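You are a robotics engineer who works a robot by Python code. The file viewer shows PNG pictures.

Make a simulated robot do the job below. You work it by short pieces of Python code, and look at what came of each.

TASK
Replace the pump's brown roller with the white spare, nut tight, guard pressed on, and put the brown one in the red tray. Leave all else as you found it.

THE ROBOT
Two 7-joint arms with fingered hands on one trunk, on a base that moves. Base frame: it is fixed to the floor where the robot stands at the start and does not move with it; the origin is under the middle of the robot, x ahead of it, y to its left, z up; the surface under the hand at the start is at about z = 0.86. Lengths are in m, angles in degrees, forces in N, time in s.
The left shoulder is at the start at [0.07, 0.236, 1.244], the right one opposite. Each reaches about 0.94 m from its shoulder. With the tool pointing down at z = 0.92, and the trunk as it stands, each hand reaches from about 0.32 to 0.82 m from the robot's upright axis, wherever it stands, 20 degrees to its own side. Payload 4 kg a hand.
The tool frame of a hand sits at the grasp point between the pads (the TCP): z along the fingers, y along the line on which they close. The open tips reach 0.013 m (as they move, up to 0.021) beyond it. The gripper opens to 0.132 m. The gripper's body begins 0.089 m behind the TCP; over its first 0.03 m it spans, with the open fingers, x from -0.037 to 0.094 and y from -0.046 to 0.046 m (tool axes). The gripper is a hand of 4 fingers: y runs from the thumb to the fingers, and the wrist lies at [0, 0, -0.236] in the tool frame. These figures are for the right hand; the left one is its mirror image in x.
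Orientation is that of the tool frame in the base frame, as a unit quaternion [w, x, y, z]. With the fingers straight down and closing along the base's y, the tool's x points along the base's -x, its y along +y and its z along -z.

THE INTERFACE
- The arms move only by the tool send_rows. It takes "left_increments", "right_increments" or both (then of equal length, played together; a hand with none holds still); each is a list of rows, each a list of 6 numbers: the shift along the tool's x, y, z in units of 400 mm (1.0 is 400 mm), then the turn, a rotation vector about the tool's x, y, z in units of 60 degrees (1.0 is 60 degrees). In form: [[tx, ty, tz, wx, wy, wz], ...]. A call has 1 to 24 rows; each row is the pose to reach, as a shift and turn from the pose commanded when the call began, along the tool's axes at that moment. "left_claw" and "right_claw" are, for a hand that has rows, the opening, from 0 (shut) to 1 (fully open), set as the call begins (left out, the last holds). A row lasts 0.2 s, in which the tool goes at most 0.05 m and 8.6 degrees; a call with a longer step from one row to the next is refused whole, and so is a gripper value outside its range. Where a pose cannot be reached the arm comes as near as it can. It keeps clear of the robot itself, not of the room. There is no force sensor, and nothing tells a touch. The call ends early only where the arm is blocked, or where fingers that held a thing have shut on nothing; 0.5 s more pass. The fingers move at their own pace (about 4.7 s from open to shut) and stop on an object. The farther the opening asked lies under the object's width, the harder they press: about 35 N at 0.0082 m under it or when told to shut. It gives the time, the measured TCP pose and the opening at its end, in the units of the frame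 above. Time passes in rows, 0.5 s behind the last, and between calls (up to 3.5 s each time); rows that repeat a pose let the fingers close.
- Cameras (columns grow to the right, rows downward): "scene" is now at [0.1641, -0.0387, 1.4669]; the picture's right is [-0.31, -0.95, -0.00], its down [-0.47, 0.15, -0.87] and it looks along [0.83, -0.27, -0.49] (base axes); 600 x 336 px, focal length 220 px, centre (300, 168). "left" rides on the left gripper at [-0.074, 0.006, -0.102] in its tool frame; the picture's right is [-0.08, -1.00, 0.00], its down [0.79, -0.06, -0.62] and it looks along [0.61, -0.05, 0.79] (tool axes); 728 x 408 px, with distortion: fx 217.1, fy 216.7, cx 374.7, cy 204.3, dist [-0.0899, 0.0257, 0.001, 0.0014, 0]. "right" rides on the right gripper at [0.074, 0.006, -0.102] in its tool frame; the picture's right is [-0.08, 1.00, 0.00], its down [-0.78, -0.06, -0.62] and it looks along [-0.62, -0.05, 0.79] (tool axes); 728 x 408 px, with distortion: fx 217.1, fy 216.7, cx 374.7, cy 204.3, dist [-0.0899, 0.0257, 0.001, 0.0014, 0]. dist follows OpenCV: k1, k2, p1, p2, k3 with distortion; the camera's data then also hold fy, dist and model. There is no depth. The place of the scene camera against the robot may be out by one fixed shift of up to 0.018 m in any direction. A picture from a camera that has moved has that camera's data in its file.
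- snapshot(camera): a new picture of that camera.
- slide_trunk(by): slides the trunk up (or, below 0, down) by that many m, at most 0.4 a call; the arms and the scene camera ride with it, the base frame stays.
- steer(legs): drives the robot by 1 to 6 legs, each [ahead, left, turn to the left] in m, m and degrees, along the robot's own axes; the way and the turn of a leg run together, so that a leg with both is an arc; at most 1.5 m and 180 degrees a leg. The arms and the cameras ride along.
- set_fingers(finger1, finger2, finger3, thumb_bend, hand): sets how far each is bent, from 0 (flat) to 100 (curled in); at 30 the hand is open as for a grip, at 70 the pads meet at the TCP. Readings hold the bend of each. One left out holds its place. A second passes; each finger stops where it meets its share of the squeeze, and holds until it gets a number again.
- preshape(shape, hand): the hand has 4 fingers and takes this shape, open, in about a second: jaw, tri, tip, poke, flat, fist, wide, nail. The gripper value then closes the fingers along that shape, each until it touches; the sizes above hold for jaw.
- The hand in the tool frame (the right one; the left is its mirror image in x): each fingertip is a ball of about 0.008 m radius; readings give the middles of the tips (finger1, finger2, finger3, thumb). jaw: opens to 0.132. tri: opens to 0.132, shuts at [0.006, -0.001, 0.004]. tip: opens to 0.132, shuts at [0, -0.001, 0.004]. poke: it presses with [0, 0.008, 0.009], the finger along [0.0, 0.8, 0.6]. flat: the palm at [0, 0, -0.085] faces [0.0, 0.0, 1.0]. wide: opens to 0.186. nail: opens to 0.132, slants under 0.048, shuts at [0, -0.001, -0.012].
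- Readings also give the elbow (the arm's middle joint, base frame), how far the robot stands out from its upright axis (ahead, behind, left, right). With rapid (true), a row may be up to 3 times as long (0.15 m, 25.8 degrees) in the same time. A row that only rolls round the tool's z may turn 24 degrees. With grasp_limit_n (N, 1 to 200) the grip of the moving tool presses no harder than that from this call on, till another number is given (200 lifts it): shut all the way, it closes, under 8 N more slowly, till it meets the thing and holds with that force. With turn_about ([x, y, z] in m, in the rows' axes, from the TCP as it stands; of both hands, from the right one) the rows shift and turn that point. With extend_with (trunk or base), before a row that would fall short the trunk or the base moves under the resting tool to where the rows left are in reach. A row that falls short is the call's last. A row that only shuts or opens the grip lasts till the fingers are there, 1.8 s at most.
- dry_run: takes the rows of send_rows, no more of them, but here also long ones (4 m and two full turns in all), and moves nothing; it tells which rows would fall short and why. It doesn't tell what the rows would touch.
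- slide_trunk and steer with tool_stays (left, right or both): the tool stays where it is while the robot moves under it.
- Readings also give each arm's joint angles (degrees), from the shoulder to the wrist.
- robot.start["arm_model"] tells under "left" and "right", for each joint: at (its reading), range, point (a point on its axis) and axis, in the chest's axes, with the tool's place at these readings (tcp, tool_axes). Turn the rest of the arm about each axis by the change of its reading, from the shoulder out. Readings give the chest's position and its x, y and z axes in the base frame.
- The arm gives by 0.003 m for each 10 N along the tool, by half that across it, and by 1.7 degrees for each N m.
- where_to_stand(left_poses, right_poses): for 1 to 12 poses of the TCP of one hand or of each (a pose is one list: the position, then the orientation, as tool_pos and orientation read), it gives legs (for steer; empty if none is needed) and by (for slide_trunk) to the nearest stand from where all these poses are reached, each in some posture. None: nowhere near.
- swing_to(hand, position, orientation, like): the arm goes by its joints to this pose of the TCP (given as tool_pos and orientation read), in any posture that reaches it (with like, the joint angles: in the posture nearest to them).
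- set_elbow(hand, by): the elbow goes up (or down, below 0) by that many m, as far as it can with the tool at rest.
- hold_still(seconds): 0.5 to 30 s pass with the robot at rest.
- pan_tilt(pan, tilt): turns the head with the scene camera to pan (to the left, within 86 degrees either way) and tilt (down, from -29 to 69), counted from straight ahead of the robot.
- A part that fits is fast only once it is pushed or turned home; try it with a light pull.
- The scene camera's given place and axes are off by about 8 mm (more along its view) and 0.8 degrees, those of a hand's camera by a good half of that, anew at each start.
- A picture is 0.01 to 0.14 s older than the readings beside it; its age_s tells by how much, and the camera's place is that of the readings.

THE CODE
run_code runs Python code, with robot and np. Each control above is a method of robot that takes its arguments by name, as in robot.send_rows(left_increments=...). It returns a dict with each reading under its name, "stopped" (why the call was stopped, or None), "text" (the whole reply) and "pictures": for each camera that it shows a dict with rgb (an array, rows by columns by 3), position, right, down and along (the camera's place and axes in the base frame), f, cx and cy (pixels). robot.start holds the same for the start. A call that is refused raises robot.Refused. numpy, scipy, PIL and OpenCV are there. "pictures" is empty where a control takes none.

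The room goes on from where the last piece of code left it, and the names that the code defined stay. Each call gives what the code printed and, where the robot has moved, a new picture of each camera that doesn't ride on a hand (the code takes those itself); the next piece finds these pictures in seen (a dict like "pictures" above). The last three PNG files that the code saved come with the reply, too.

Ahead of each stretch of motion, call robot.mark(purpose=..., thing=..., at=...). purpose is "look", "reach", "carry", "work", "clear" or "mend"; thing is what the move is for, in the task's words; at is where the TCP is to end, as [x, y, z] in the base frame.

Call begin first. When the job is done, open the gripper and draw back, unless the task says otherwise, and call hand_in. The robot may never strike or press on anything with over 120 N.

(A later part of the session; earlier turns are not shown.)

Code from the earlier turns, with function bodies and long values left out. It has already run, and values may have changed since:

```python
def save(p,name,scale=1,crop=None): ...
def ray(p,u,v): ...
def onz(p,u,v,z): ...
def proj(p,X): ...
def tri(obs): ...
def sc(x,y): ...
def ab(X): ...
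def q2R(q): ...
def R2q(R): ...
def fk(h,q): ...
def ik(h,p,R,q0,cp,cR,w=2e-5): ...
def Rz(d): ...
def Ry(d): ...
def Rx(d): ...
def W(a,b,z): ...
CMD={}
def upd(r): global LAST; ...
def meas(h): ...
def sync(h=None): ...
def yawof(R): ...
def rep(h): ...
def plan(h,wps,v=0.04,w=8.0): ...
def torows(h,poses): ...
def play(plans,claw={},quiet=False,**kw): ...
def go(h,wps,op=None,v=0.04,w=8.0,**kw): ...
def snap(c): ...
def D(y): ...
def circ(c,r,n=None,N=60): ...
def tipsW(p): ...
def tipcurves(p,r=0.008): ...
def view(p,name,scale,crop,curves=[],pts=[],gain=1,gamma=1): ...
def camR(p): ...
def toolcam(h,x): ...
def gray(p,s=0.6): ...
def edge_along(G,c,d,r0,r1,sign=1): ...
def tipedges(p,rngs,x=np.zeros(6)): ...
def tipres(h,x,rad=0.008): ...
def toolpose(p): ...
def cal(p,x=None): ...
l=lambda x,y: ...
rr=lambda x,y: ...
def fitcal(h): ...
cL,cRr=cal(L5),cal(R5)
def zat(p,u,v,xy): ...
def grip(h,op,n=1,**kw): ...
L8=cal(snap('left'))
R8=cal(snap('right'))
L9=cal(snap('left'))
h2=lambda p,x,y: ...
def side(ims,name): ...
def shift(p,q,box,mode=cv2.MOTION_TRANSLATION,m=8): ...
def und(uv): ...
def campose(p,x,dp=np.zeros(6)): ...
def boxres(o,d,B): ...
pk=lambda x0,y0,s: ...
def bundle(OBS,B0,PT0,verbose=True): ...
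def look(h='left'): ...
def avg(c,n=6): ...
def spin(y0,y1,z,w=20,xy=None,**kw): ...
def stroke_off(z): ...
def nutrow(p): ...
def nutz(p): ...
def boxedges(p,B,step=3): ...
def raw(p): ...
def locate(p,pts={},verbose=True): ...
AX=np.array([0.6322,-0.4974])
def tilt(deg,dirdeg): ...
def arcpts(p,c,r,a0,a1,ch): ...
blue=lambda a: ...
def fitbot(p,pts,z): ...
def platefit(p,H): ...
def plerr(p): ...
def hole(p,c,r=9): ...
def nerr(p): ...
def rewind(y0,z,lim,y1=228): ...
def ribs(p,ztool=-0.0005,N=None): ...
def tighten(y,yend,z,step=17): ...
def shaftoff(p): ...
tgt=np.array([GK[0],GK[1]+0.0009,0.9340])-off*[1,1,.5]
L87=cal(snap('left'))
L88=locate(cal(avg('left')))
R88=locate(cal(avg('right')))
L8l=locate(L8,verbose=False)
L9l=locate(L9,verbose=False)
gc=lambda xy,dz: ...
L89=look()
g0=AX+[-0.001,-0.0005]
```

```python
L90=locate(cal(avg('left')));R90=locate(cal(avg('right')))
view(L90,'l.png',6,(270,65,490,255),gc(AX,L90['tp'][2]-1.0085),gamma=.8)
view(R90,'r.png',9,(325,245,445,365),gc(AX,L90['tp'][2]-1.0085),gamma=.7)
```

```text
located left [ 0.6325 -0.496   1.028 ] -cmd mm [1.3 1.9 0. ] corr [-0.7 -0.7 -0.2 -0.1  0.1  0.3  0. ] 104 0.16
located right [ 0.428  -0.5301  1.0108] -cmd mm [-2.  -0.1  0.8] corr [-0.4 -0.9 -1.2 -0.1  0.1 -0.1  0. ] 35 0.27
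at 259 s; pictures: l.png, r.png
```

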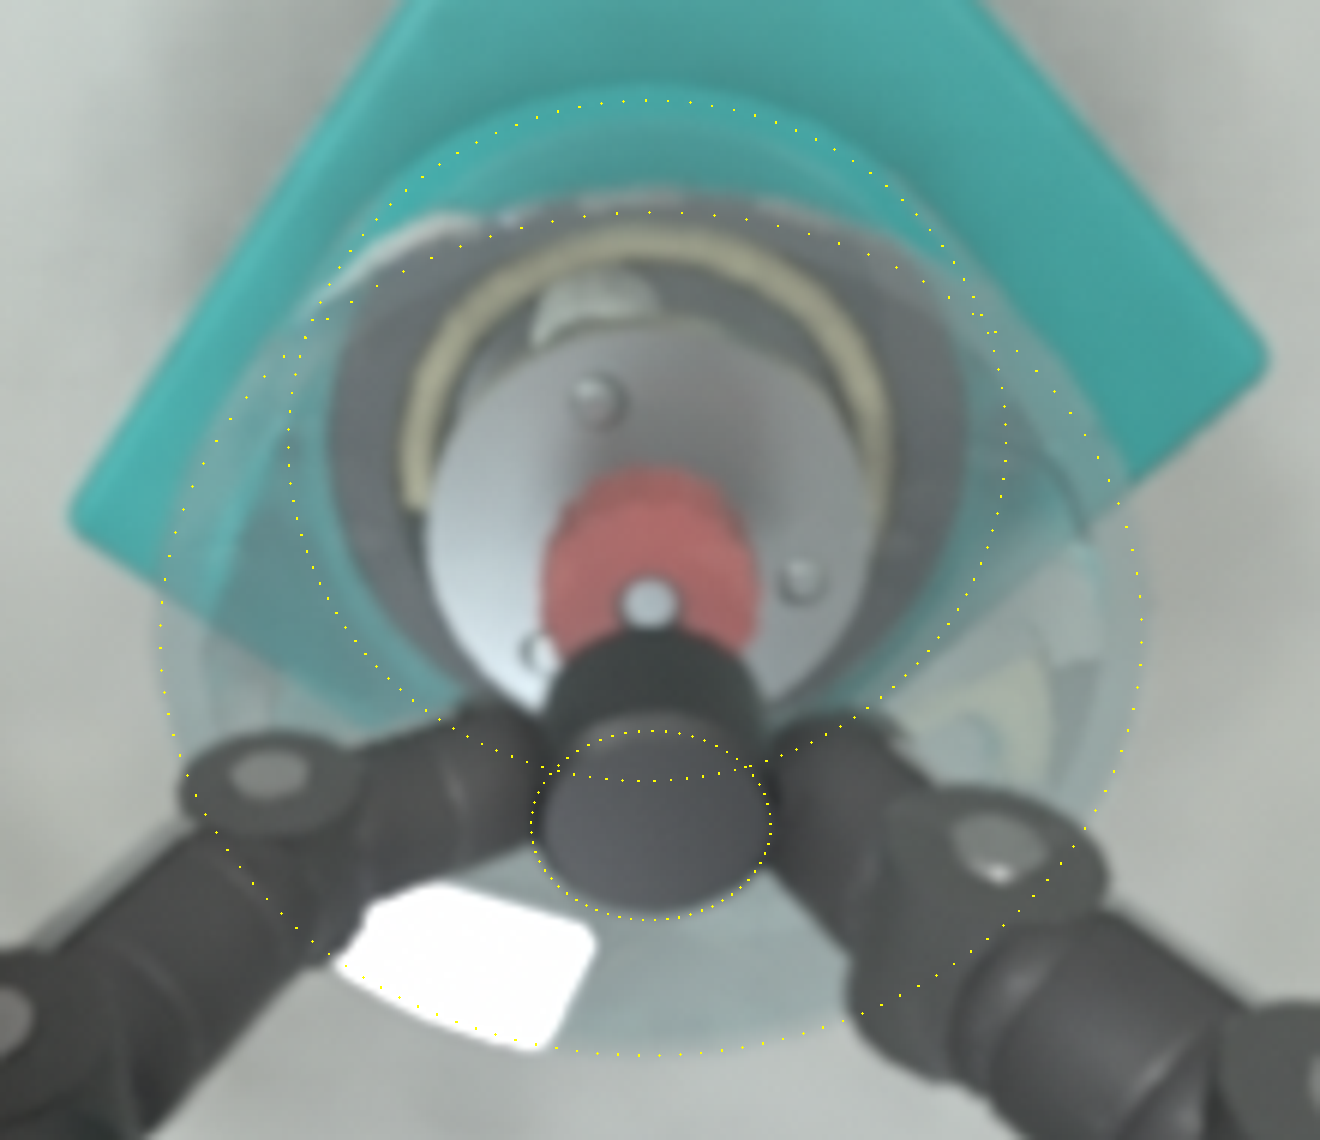

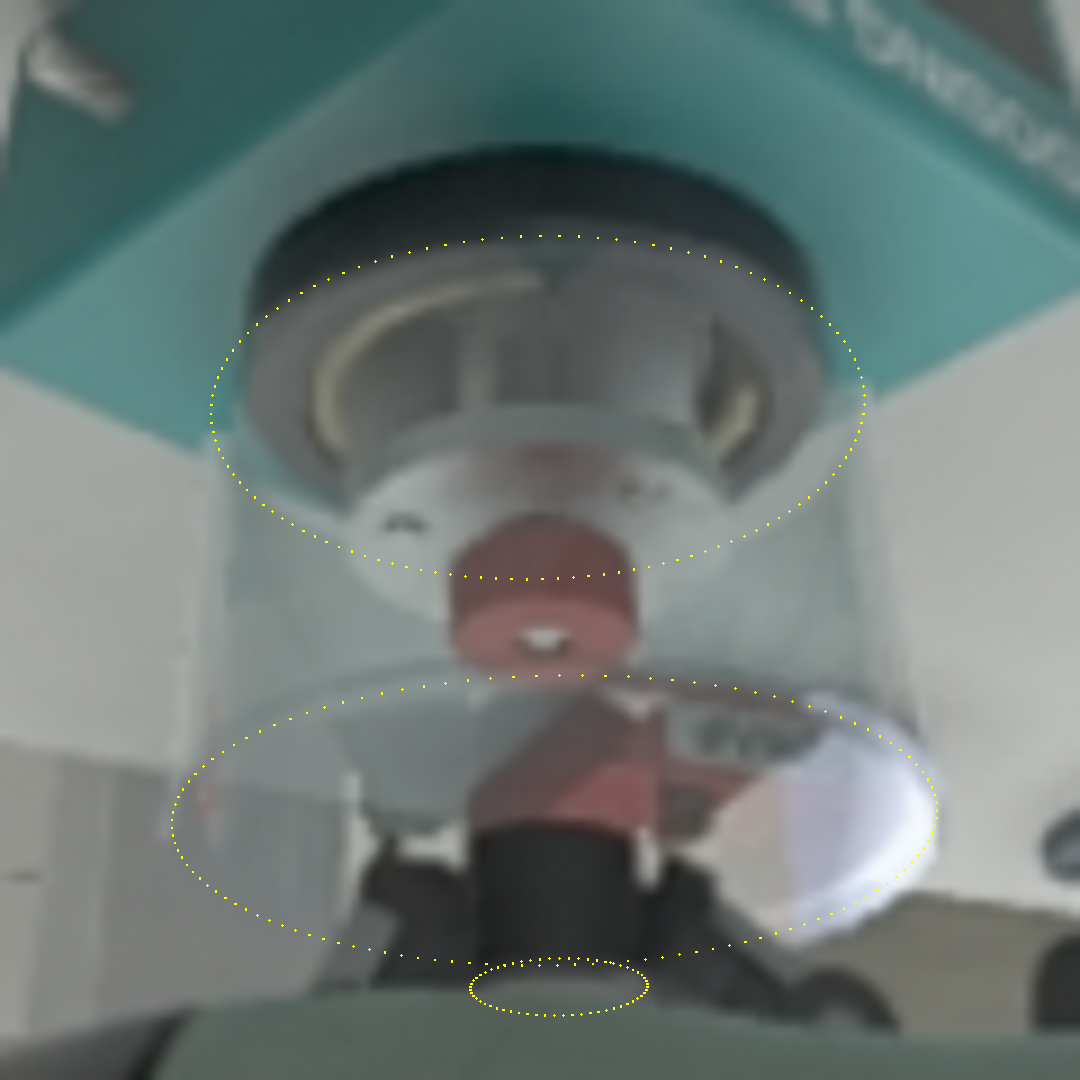

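```python
GT=L90['tp'][:2]+[-0.0015,0.0003]
p1=CMD['left'][0]+[-0.0015,0.0003,-0.003]
go('left',[(p1,None,0.0009)])
L91=look();e=L91['tp'][:2]-GT;print(e*1000)
p1=CMD['left'][0]-np.r_[e*0.8,0]
go('left',[([p1[0],p1[1],1.0235],None,0.0009),([p1[0],p1[1],1.016],None,0.0015)])
L92=look();R92=look('right');print((L92['tp'][:2]-GT)*1000,L92['tips'][[1,3]],'knob',shift(L90,L92,(358,200,400,224),m=4))
view(L92,'l.png',5,(270,65,490,255),gc(AX,L92['tp'][2]-1.0085),gamma=.8)
view(R92,'r.png',9,(325,245,445,365),gamma=.7)
```

```text
left t 259.9 pos [ 0.6303 -0.4951  1.0254] err mm [0.6 2.5 0.4] rot err [0.11 0.11 0.  ] yaw 0.0 open 0.0244 bend [27.0, 67.0, 26.0, 63.0] q [111.4, 15.5, -119.4, 87.0, -67.6, 21.8, -63.1] stopped None
located left [ 0.6311 -0.4959  1.0241] -cmd mm [ 1.4  1.7 -0.9] corr [-0.9 -0.8  0.1  0.1  0.1  0.2  0. ] 104 0.13
[ 0.0814 -0.2106]
left t 261.6 pos [ 0.6303 -0.495   1.0149] err mm [ 0.7  2.4 -1.1] rot err [0.11 0.11 0.  ] yaw 0.0 open 0.0243 bend [27.0, 67.0, 26.0, 63.0] q [110.5, 15.4, -119.6, 86.7, -67.0, 21.0, -63.1] stopped None
located left [ 0.6306 -0.4955  1.0157] -cmd mm [ 1.   1.9 -0.3] corr [-0.8 -1.3  0.7 -0.1  0.1 -0.  -0. ] 108 0.17
located right [ 0.428  -0.5301  1.0108] -cmd mm [-2.  -0.1  0.8] corr [-0.4 -0.9 -1.2 -0.1  0.1 -0.1  0. ] 33 0.23
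[-0.4009  0.1243] [[ 0.      0.0148  0.0033]
 [ 0.0001 -0.0187  0.0022]] knob (array([ 0.02, -0.44], dtype=float32), 0.988)
at 262 s; pictures: scene, l.png, r.png
```

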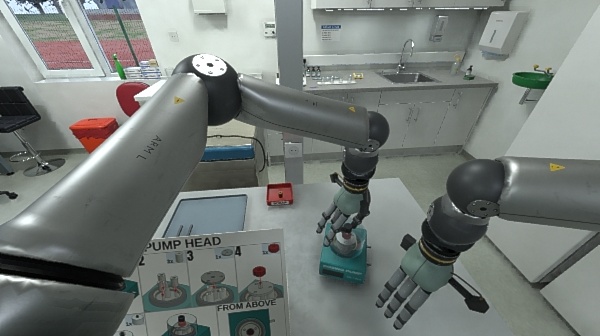

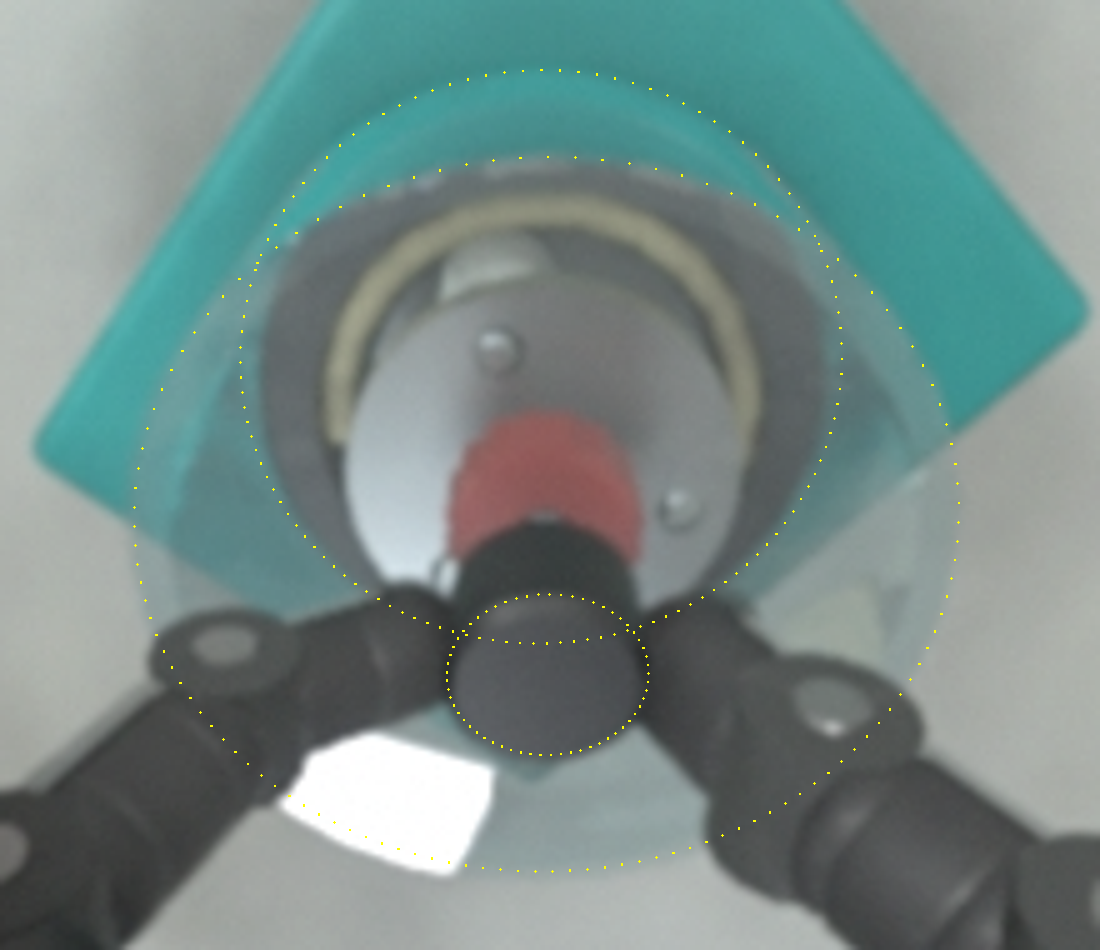

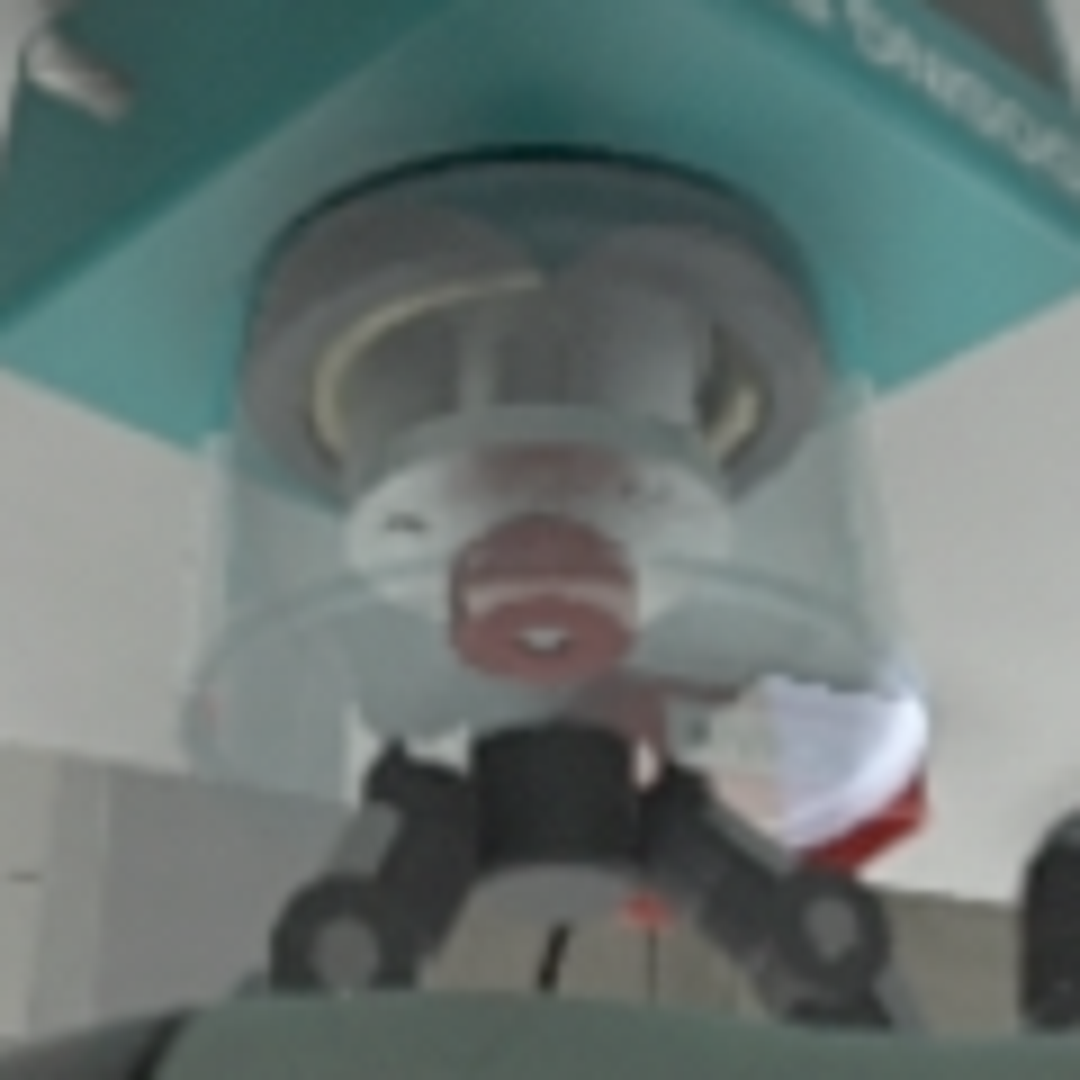

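```python
def knobz(p):
    G=gray(p,0.5);c=proj(p,np.array([AX[0]-0.0113,AX[1]-0.001,1.0125]))[0]
    qs=[edge_along(G,c+[dx,0],np.array([0,1.]),-5,9)[0] for dx in (-2,-1,0,1,2)];q=np.mean(qs,0)
    return zat(p,*q,[AX[0]-0.0113,AX[1]-0.001])
print('start',[round(knobz(locate(p,verbose=False)),4) for p in (cRr,R8)],'now',knobz(R92))
robot.mark(purpose='work',thing='guard',at=[*AX,1.008])
go('left',[([p1[0]+.0003,p1[1],1.0075],None,0.002)])
L93=look();R93=look('right');print('knob z',knobz(R93),L93['tips'][[1,3]])
go('left',[([p1[0]+.0003,p1[1],1.002],None,0.0014)])
L94=look();R94=look('right');print('knob z',knobz(R94),L94['tips'][[1,3]])
side([view(p,None,6,(335,250,435,355),gamma=.7) for p in (R8,R93,R94)],'r.png')
view(L94,'l.png',5,(270,65,490,255),gc(AX,0),gamma=.8)
```

```text
start [np.float64(1.0135), np.float64(1.0137)] now 1.0211350411759597
left t 262.8 pos [ 0.6311 -0.4959  1.0104] err mm [1.2 1.5 2.9] rot err [-0.11  0.11  0.  ] yaw 0.0 open 0.0243 bend [27.0, 67.0, 26.0, 63.0] q [109.8, 15.4, -119.8, 86.6, -66.5, 20.4, -63.2] stopped None
located left [ 0.631  -0.4955  1.0096] -cmd mm [1.  2.  2.1] corr [-0.2  0.6 -0.6  0.2  0.1 -0.   0. ] 113 0.15
located right [ 0.4277 -0.5299  1.011 ] -cmd mm [-2.3  0.1  1. ] corr [-0.4 -1.  -1.3 -0.1  0.1 -0.1  0.1] 32 0.31
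knob z 1.0152946028076422 [[ 0.      0.0148  0.0033]
 [ 0.0001 -0.0187  0.0022]]
left t 263.9 pos [ 0.6317 -0.4969  1.0083] err mm [1.8 0.5 6.3] rot err [-0.23  0.11  0.  ] yaw 0.0 open 0.0248 bend [27.0, 66.0, 26.0, 63.0] q [109.5, 15.4, -119.9, 86.3, -66.3, 20.1, -63.3] stopped None
located left [ 0.631  -0.4967  1.0079] -cmd mm [1.  0.7 5.9] corr [-0.8  0.3  1.1  0.1  0.1 -0.  -0. ] 112 0.14
located right [ 0.4276 -0.5299  1.0107] -cmd mm [-2.4  0.1  0.7] corr [-0.4 -0.9 -0.8 -0.   0.1 -0.2  0. ] 37 0.4
knob z 1.0143062572616568 [[ 0.0002  0.0157  0.0027]
 [ 0.0001 -0.0187  0.0022]]
at 264 s; pictures: scene, r.png, l.png
```

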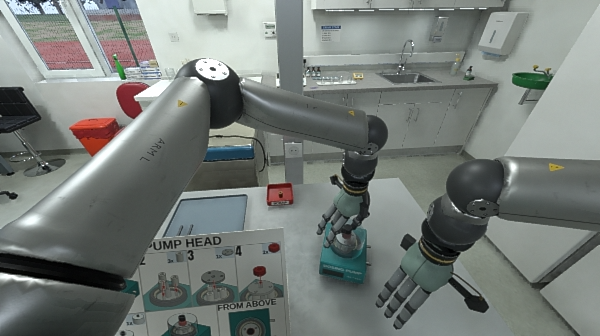

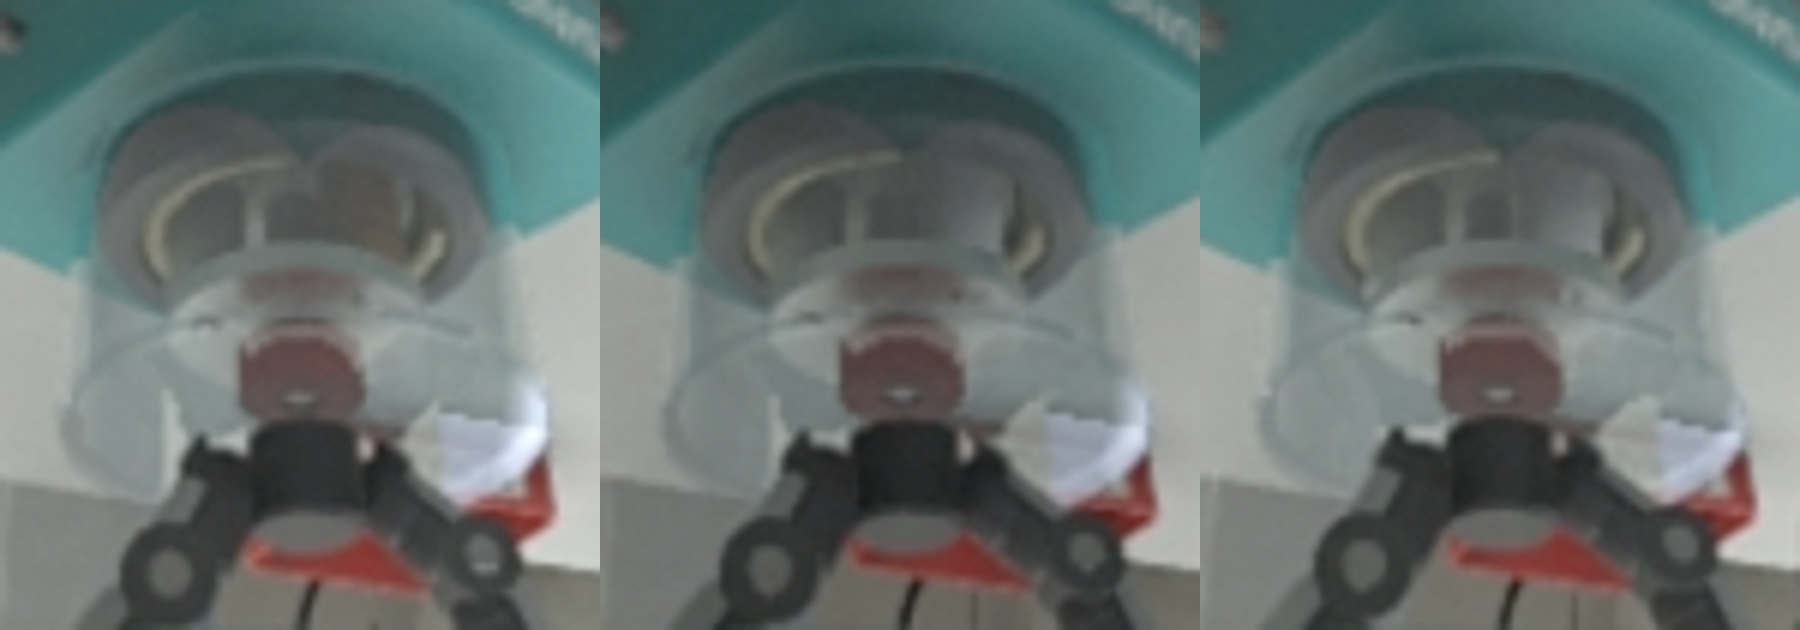

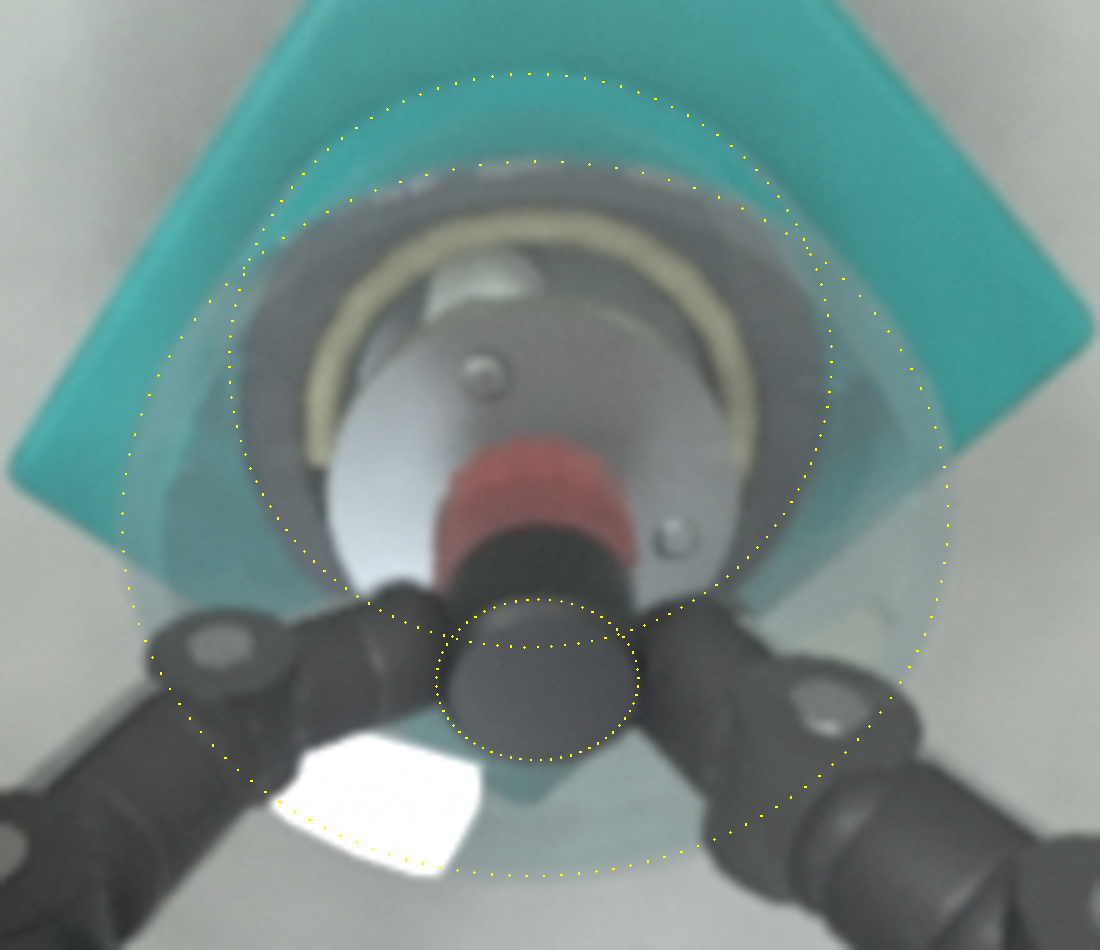

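```python
R95=locate(cal(avg('right')));L95=locate(cal(avg('left')))
def gh(p,ref=R8):
    print('knobz',round(knobz(p),4),'pump',shift(ref,p,(365,195,435,250),m=4),'tube',shift(ref,p,(355,272,384,298),m=4),'plate',shift(ref,p,(366,286,388,300),m=4),'knob',shift(ref,p,(378,317,394,339),m=4))
gh(R95);gh(R93);gh(locate(cRr,verbose=False))
```

```text
located right [ 0.4274 -0.5299  1.0107] -cmd mm [-2.6  0.1  0.7] corr [-0.5 -0.8 -0.8 -0.   0.1 -0.1  0. ] 34 0.37
located left [ 0.631  -0.4967  1.0079] -cmd mm [1.1 0.7 5.9] corr [-0.8  0.3  1.1  0.1  0.1 -0.  -0. ] 112 0.13
knobz 1.0143 pump (array([ 0.05, -0.03], dtype=float32), 0.998) tube (array([ 0.22, -0.59], dtype=float32), 0.977) plate (array([-0.1 , -0.57], dtype=float32), 0.978) knob (array([-0.67, -0.41], dtype=float32), 0.993)
knobz 1.0153 pump (array([ 0.23, -0.18], dtype=float32), 0.998) tube (array([ 0.45, -0.73], dtype=float32), 0.97) plate (array([ 0.19, -0.7 ], dtype=float32), 0.98) knob (array([0.21, 0.17], dtype=float32), 0.992)
knobz 1.0135 pump (array([-0.16, -1.06], dtype=float32), 0.961) tube (array([ 0.57, -0.57], dtype=float32), 0.905) plate (array([ 0.93, -0.1 ], dtype=float32), 0.914) knob (array([ 0.23, -0.49], dtype=float32), 0.987)
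at 264 s; pictures: none, as the robot has not moved
```

```python
c=CMD['left'][0]
go('left',[([c[0]+.0002,c[1]+.0012,1.000],None,0.0008)])
L96=look();R96=locate(cal(avg('right',4)));gh(R96);print(L96['tips'][[1,3]])
go('left',[([c[0]+.0002,c[1]+.0004,1.0085],None,0.002)])
R97=locate(cal(avg('right',4)));L97=look();gh(R97);print(L97['tips'][[1,3]])
```

```text
left t 264.7 pos [ 0.6317 -0.4967  1.0082] err mm [ 1.6 -0.5  8.2] rot err [-0.57  0.11  0.11] yaw 0.1 open 0.0251 bend [27.0, 67.0, 26.0, 63.0] q [109.5, 15.7, -119.8, 86.7, -66.1, 19.7, -63.1] stopped None
located left [ 0.631  -0.496   1.0078] -cmd mm [0.9 0.2 7.8] corr [-0.5 -0.3 -0.5  0.1  0.1 -0.1  0.1] 113 0.15
located right [ 0.4276 -0.5298  1.0107] -cmd mm [-2.4  0.2  0.7] corr [-0.4 -0.7 -0.8 -0.   0.1 -0.1  0. ] 33 0.28
knobz 1.0141 pump (array([ 0.02, -0.06], dtype=float32), 0.998) tube (array([ 0.12, -0.63], dtype=float32), 0.981) plate (array([-0.17, -0.59], dtype=float32), 0.98) knob (array([-0.23, -0.78], dtype=float32), 0.996)
[[ 0.0002  0.0157  0.0027]
 [ 0.0001 -0.0187  0.0022]]
left t 265.9 pos [ 0.6312 -0.4956  1.0096] err mm [1.1 1.4 1.1] rot err [-0.11  0.23 -0.11] yaw -0.1 open 0.0247 bend [27.0, 67.0, 26.0, 63.0] q [109.7, 15.5, -119.8, 86.6, -66.6, 20.3, -63.2] stopped None
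located right [ 0.4282 -0.5299  1.0104] -cmd mm [-1.8  0.1  0.4] corr [-0.6 -1.2 -0.9 -0.1  0.1 -0.2  0. ] 37 0.33
located left [ 0.6311 -0.496   1.0081] -cmd mm [ 1.   1.  -0.4] corr [-0.7  0.6  0.8  0.   0.1 -0.2 -0. ] 113 0.12
knobz 1.0141 pump (array([ 0.4 , -0.17], dtype=float32), 0.997) tube (array([ 0.54, -0.65], dtype=float32), 0.977) plate (array([ 0.25, -0.63], dtype=float32), 0.984) knob (array([ 0.12, -0.8 ], dtype=float32), 0.997)
[[ 0.      0.0154  0.0027]
 [ 0.0001 -0.0187  0.0022]]
at 266 s; pictures: scene
```

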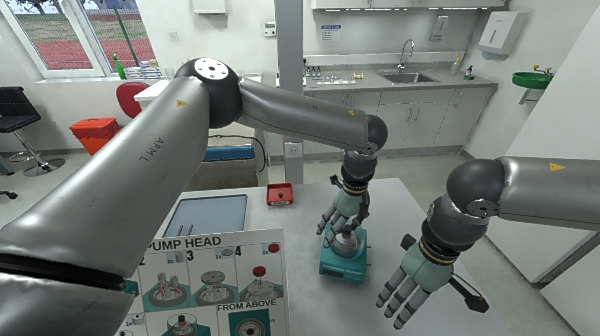

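```python
c=CMD['left'][0]
go('left',[([c[0],c[1],1.0097],None,0.0004),(None,None)])
R98=locate(cal(avg('right',4)));L98=look();gh(R98);gh(R98,R97);print(L98['tips'][[1,3]])
```

```text
left t 266.8 pos [ 0.6312 -0.4956  1.0098] err mm [1.1 1.4 0.1] rot err [0.11 0.11 0.  ] yaw 0.0 open 0.0243 bend [27.0, 67.0, 27.0, 63.0] q [109.7, 15.4, -119.8, 86.6, -66.7, 20.4, -63.2] stopped None
located right [ 0.4284 -0.5303  1.0104] -cmd mm [-1.6 -0.3  0.4] corr [-0.4 -1.2 -0.9 -0.   0.1 -0.2  0. ] 35 0.38
located left [ 0.6313 -0.4956  1.0085] -cmd mm [ 1.1  1.5 -1.2] corr [-0.   0.9 -0.4  0.3  0.1  0.1  0. ] 115 0.15
knobz 1.0142 pump (array([ 0.58, -0.18], dtype=float32), 0.997) tube (array([ 0.73, -0.65], dtype=float32), 0.975) plate (array([ 0.57, -0.69], dtype=float32), 0.979) knob (array([ 0.42, -0.75], dtype=float32), 0.996)
knobz 1.0142 pump (array([ 0.19, -0.02], dtype=float32), 0.999) tube (array([0.16, 0.02], dtype=float32), 0.991) plate (array([ 0.35, -0.03], dtype=float32), 0.995) knob (array([0.29, 0.04], dtype=float32), 0.998)
[[ 0.      0.0154  0.0027]
 [ 0.0001 -0.0187  0.0022]]
at 267 s; pictures: scene
```

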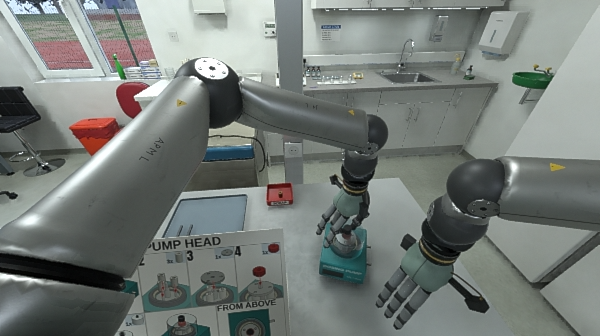

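```python
go('left',[([c[0],c[1],1.0106],None,0.0004),(None,None)])
R99=locate(cal(avg('right',4)));L99=look();gh(R99,R97);print(L99['tips'][[1,3]])
```

```text
left t 267.7 pos [ 0.6313 -0.4955  1.0099] err mm [ 1.2  1.5 -0.7] rot err [0.11 0.11 0.  ] yaw 0.0 open 0.0243 bend [27.0, 67.0, 27.0, 63.0] q [109.8, 15.4, -119.7, 86.6, -66.7, 20.4, -63.2] stopped None
located right [ 0.4284 -0.5302  1.0103] -cmd mm [-1.6 -0.2  0.3] corr [-0.5 -1.2 -0.8 -0.   0.1 -0.2  0. ] 35 0.37
located left [ 0.6313 -0.4955  1.0087] -cmd mm [ 1.2  1.5 -1.9] corr [ 0.   1.  -0.3  0.3  0.1  0.1  0. ] 113 0.14
knobz 1.0141 pump (array([ 0.15, -0.01], dtype=float32), 1.0) tube (array([0.11, 0.05], dtype=float32), 0.993) plate (array([0.24, 0.02], dtype=float32), 0.996) knob (array([0.21, 0.06], dtype=float32), 0.998)
[[ 0.      0.0154  0.0027]
 [ 0.0001 -0.0187  0.0022]]
at 268 s; pictures: scene
```

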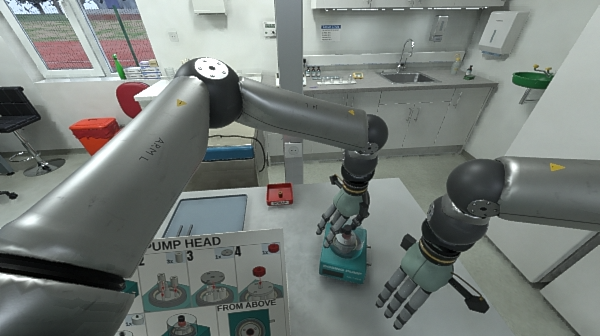

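```python
robot.mark(purpose='clear',thing='guard',at=[0.62,-0.49,1.17])
go('left',[([c[0],c[1],1.007],None,0.0013)])
r=upd(robot.set_fingers(finger2=50,thumb_bend=50,hand='left'));rep('left')
R100=locate(cal(avg('right',4)));L100=look();gh(R100,R97);print(L100['tips'])
view(L100,'l.png',5,(270,65,490,255),gc(AX,0),gamma=.8)
```

```text
left t 268.4 pos [ 0.6313 -0.4956  1.0096] err mm [1.2 1.4 2.6] rot err [0.11 0.11 0.  ] yaw 0.0 open 0.0243 bend [27.0, 67.0, 27.0, 63.0] q [109.7, 15.4, -119.7, 86.6, -66.6, 20.3, -63.2] stopped None
left t 269.7 pos [ 0.6309 -0.4965  1.0082] err mm [0.8 0.5 1.2] rot err [0.11 0.11 0.  ] yaw 0.0 open 0.1122 bend [27.0, 49.0, 27.0, 43.0] q [109.6, 15.3, -119.8, 86.3, -66.6, 20.3, -63.3] stopped None
located right [ 0.428  -0.5302  1.0102] -cmd mm [-2.  -0.2  0.2] corr [-0.6 -1.4 -1.  -0.   0.1 -0.2  0. ] 34 0.41
located left [ 0.6313 -0.4958  1.007 ] -cmd mm [ 1.1  1.2 -0. ] corr [-0.2  1.2  0.4  0.3  0.1  0.  -0. ] 113 0.17
knobz 1.014 pump (array([-0.24, -0.14], dtype=float32), 0.989) tube (array([ 0.41, -0.09], dtype=float32), 0.911) plate (array([1.03, 0.47], dtype=float32), 0.915) knob (array([0.26, 0.21], dtype=float32), 0.988)
[[-0.0227  0.0773  0.0037]
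 [ 0.      0.0431  0.0033]
 [ 0.0236  0.0765  0.0034]
 [ 0.0003 -0.0478  0.0013]]
at 270 s; pictures: scene, l.png
```

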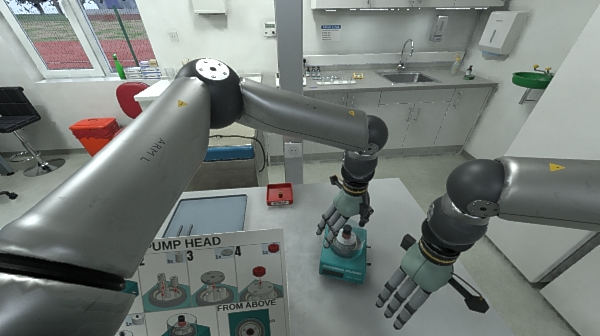

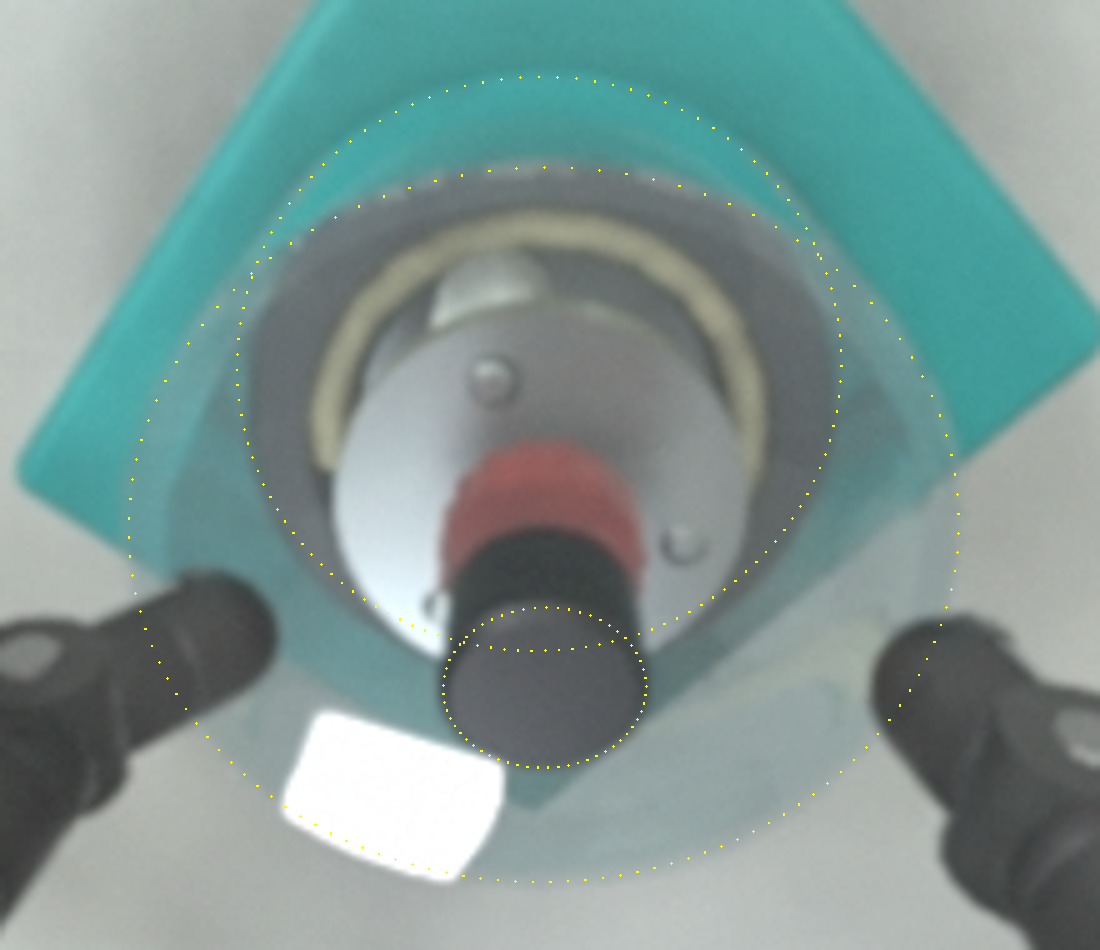

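```python
go('left',[([c[0],c[1],1.02],None,0.013),([c[0],c[1],1.07],None,0.025)],quiet=True)
R101=locate(cal(avg('right',4)));gh(R101,cRr)
play({'left':plan('left',[([0.62,-0.49,1.17],None,0.025)]),'right':plan('right',[([0.37,-0.58,1.09],D(12),0.03)])},claw={'left':1.0})
L102=cal(snap('left'));R102=look('right');S9=snap('scene')
side([view(p,None,7,(335,250,435,355),gamma=.7) for p in (cRr,R101)],'r.png')
save(S9,'s.png',6,(150,165,400,300));save(R102,'r2.png',2)
```

```text
located right [ 0.4283 -0.5298  1.0104] -cmd mm [-1.7  0.2  0.4] corr [-0.7 -1.1 -0.8 -0.1  0.1 -0.2  0. ] 34 0.39
knobz 1.0141 pump (array([-0.02,  0.33], dtype=float32), 0.994) tube (array([ 0.11, -0.41], dtype=float32), 0.987) plate (array([-0.12, -0.35], dtype=float32), 0.992) knob (array([-0.21, -0.51], dtype=float32), 0.995)
left t 273.0 pos [ 0.6214 -0.4882  1.1699] err mm [ 1.4  1.8 -0.1] rot err [0.11 0.11 0.  ] yaw 0.0 open 0.1319 bend [3.0, 30.0, 0.0, 28.0] q [129.4, 13.5, -121.7, 87.3, -71.1, 39.1, -64.1] stopped None
right t 273.0 pos [ 0.3697 -0.5802  1.0901] err mm [-0.3 -0.2  0.1] rot err [ 0.1   0.13 -0.07] yaw 11.9 open 0.1319 bend [30.0, 30.0, 30.0, 24.0] q [124.7, 33.9, -116.5, 119.4, -71.1, 21.7, 24.0] stopped None
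located right [ 0.3701 -0.5792  1.0906] -cmd mm [0.1 0.8 0.6] corr [ 0.2 -1.   0.1 -0.1 -0.1 -0.1  0.1] 40 0.44
at 273 s; pictures: scene, r.png, s.png, r2.png
```

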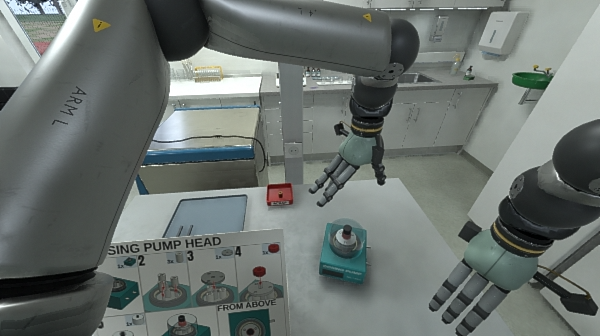

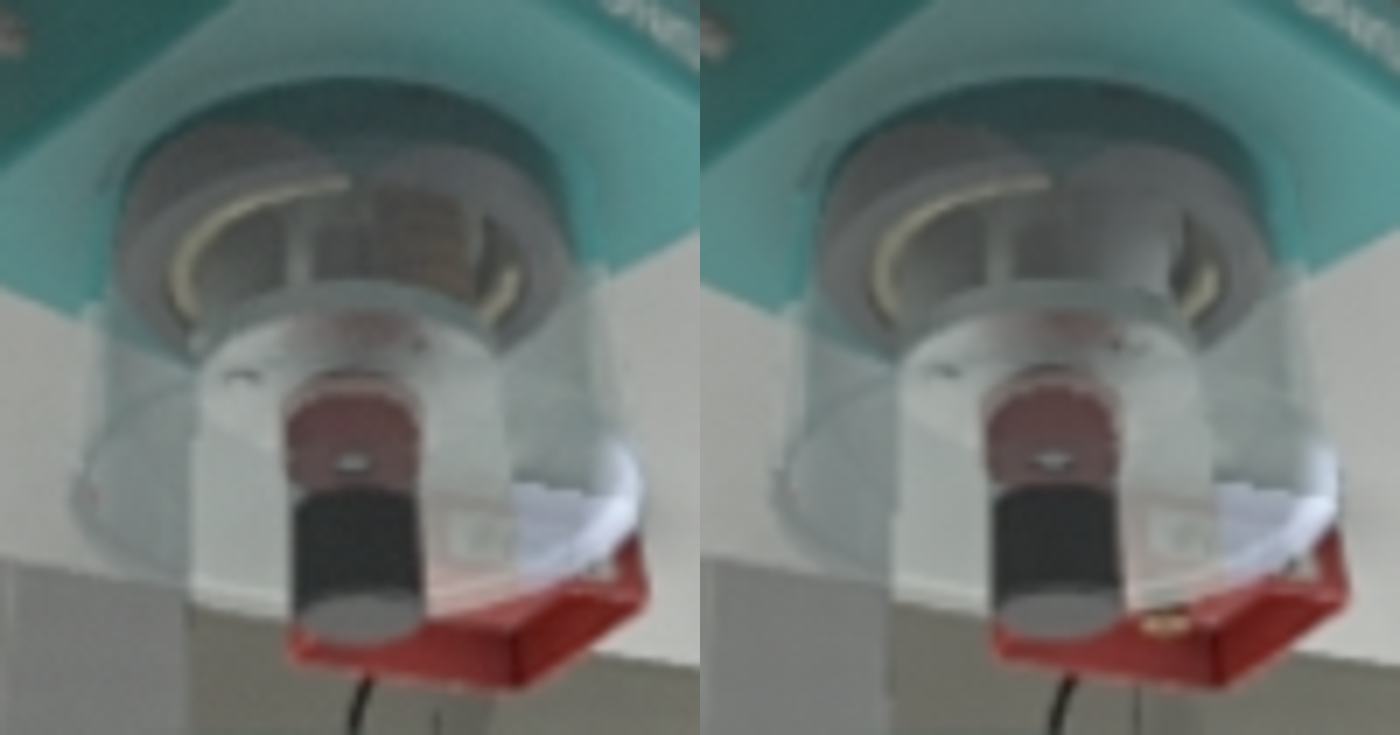

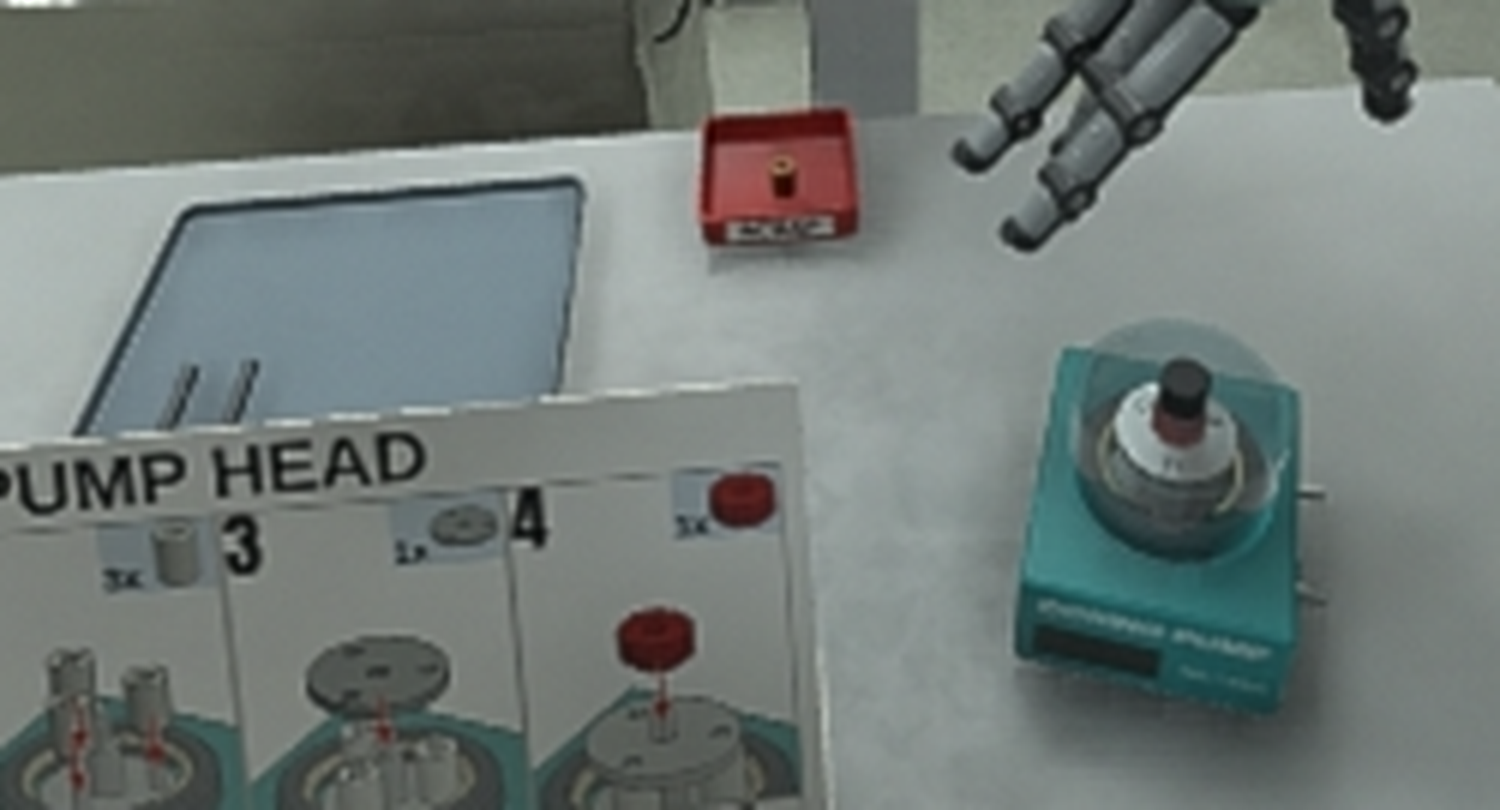

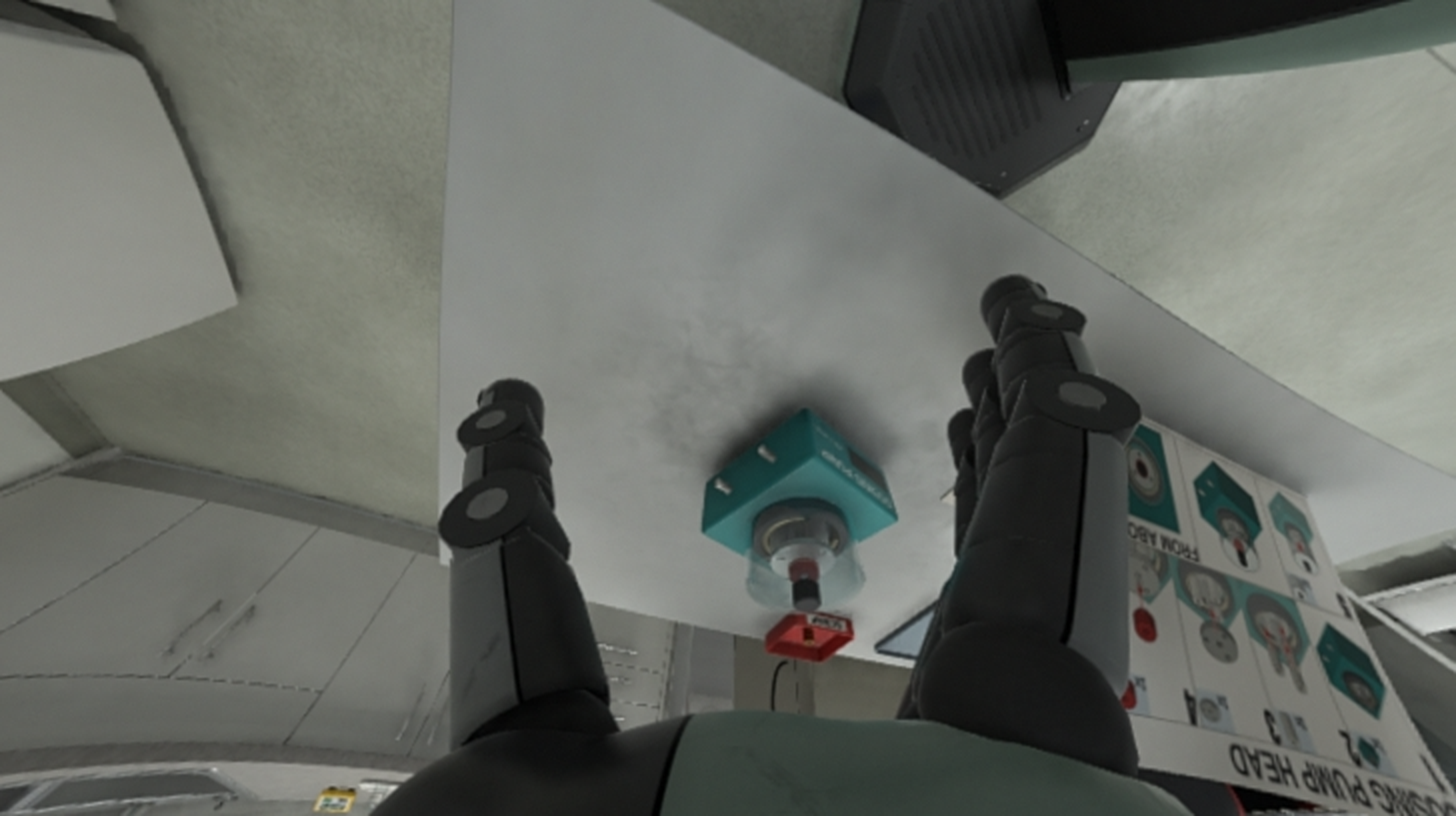

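Request:
hand_in()

```text
Handed in.
```

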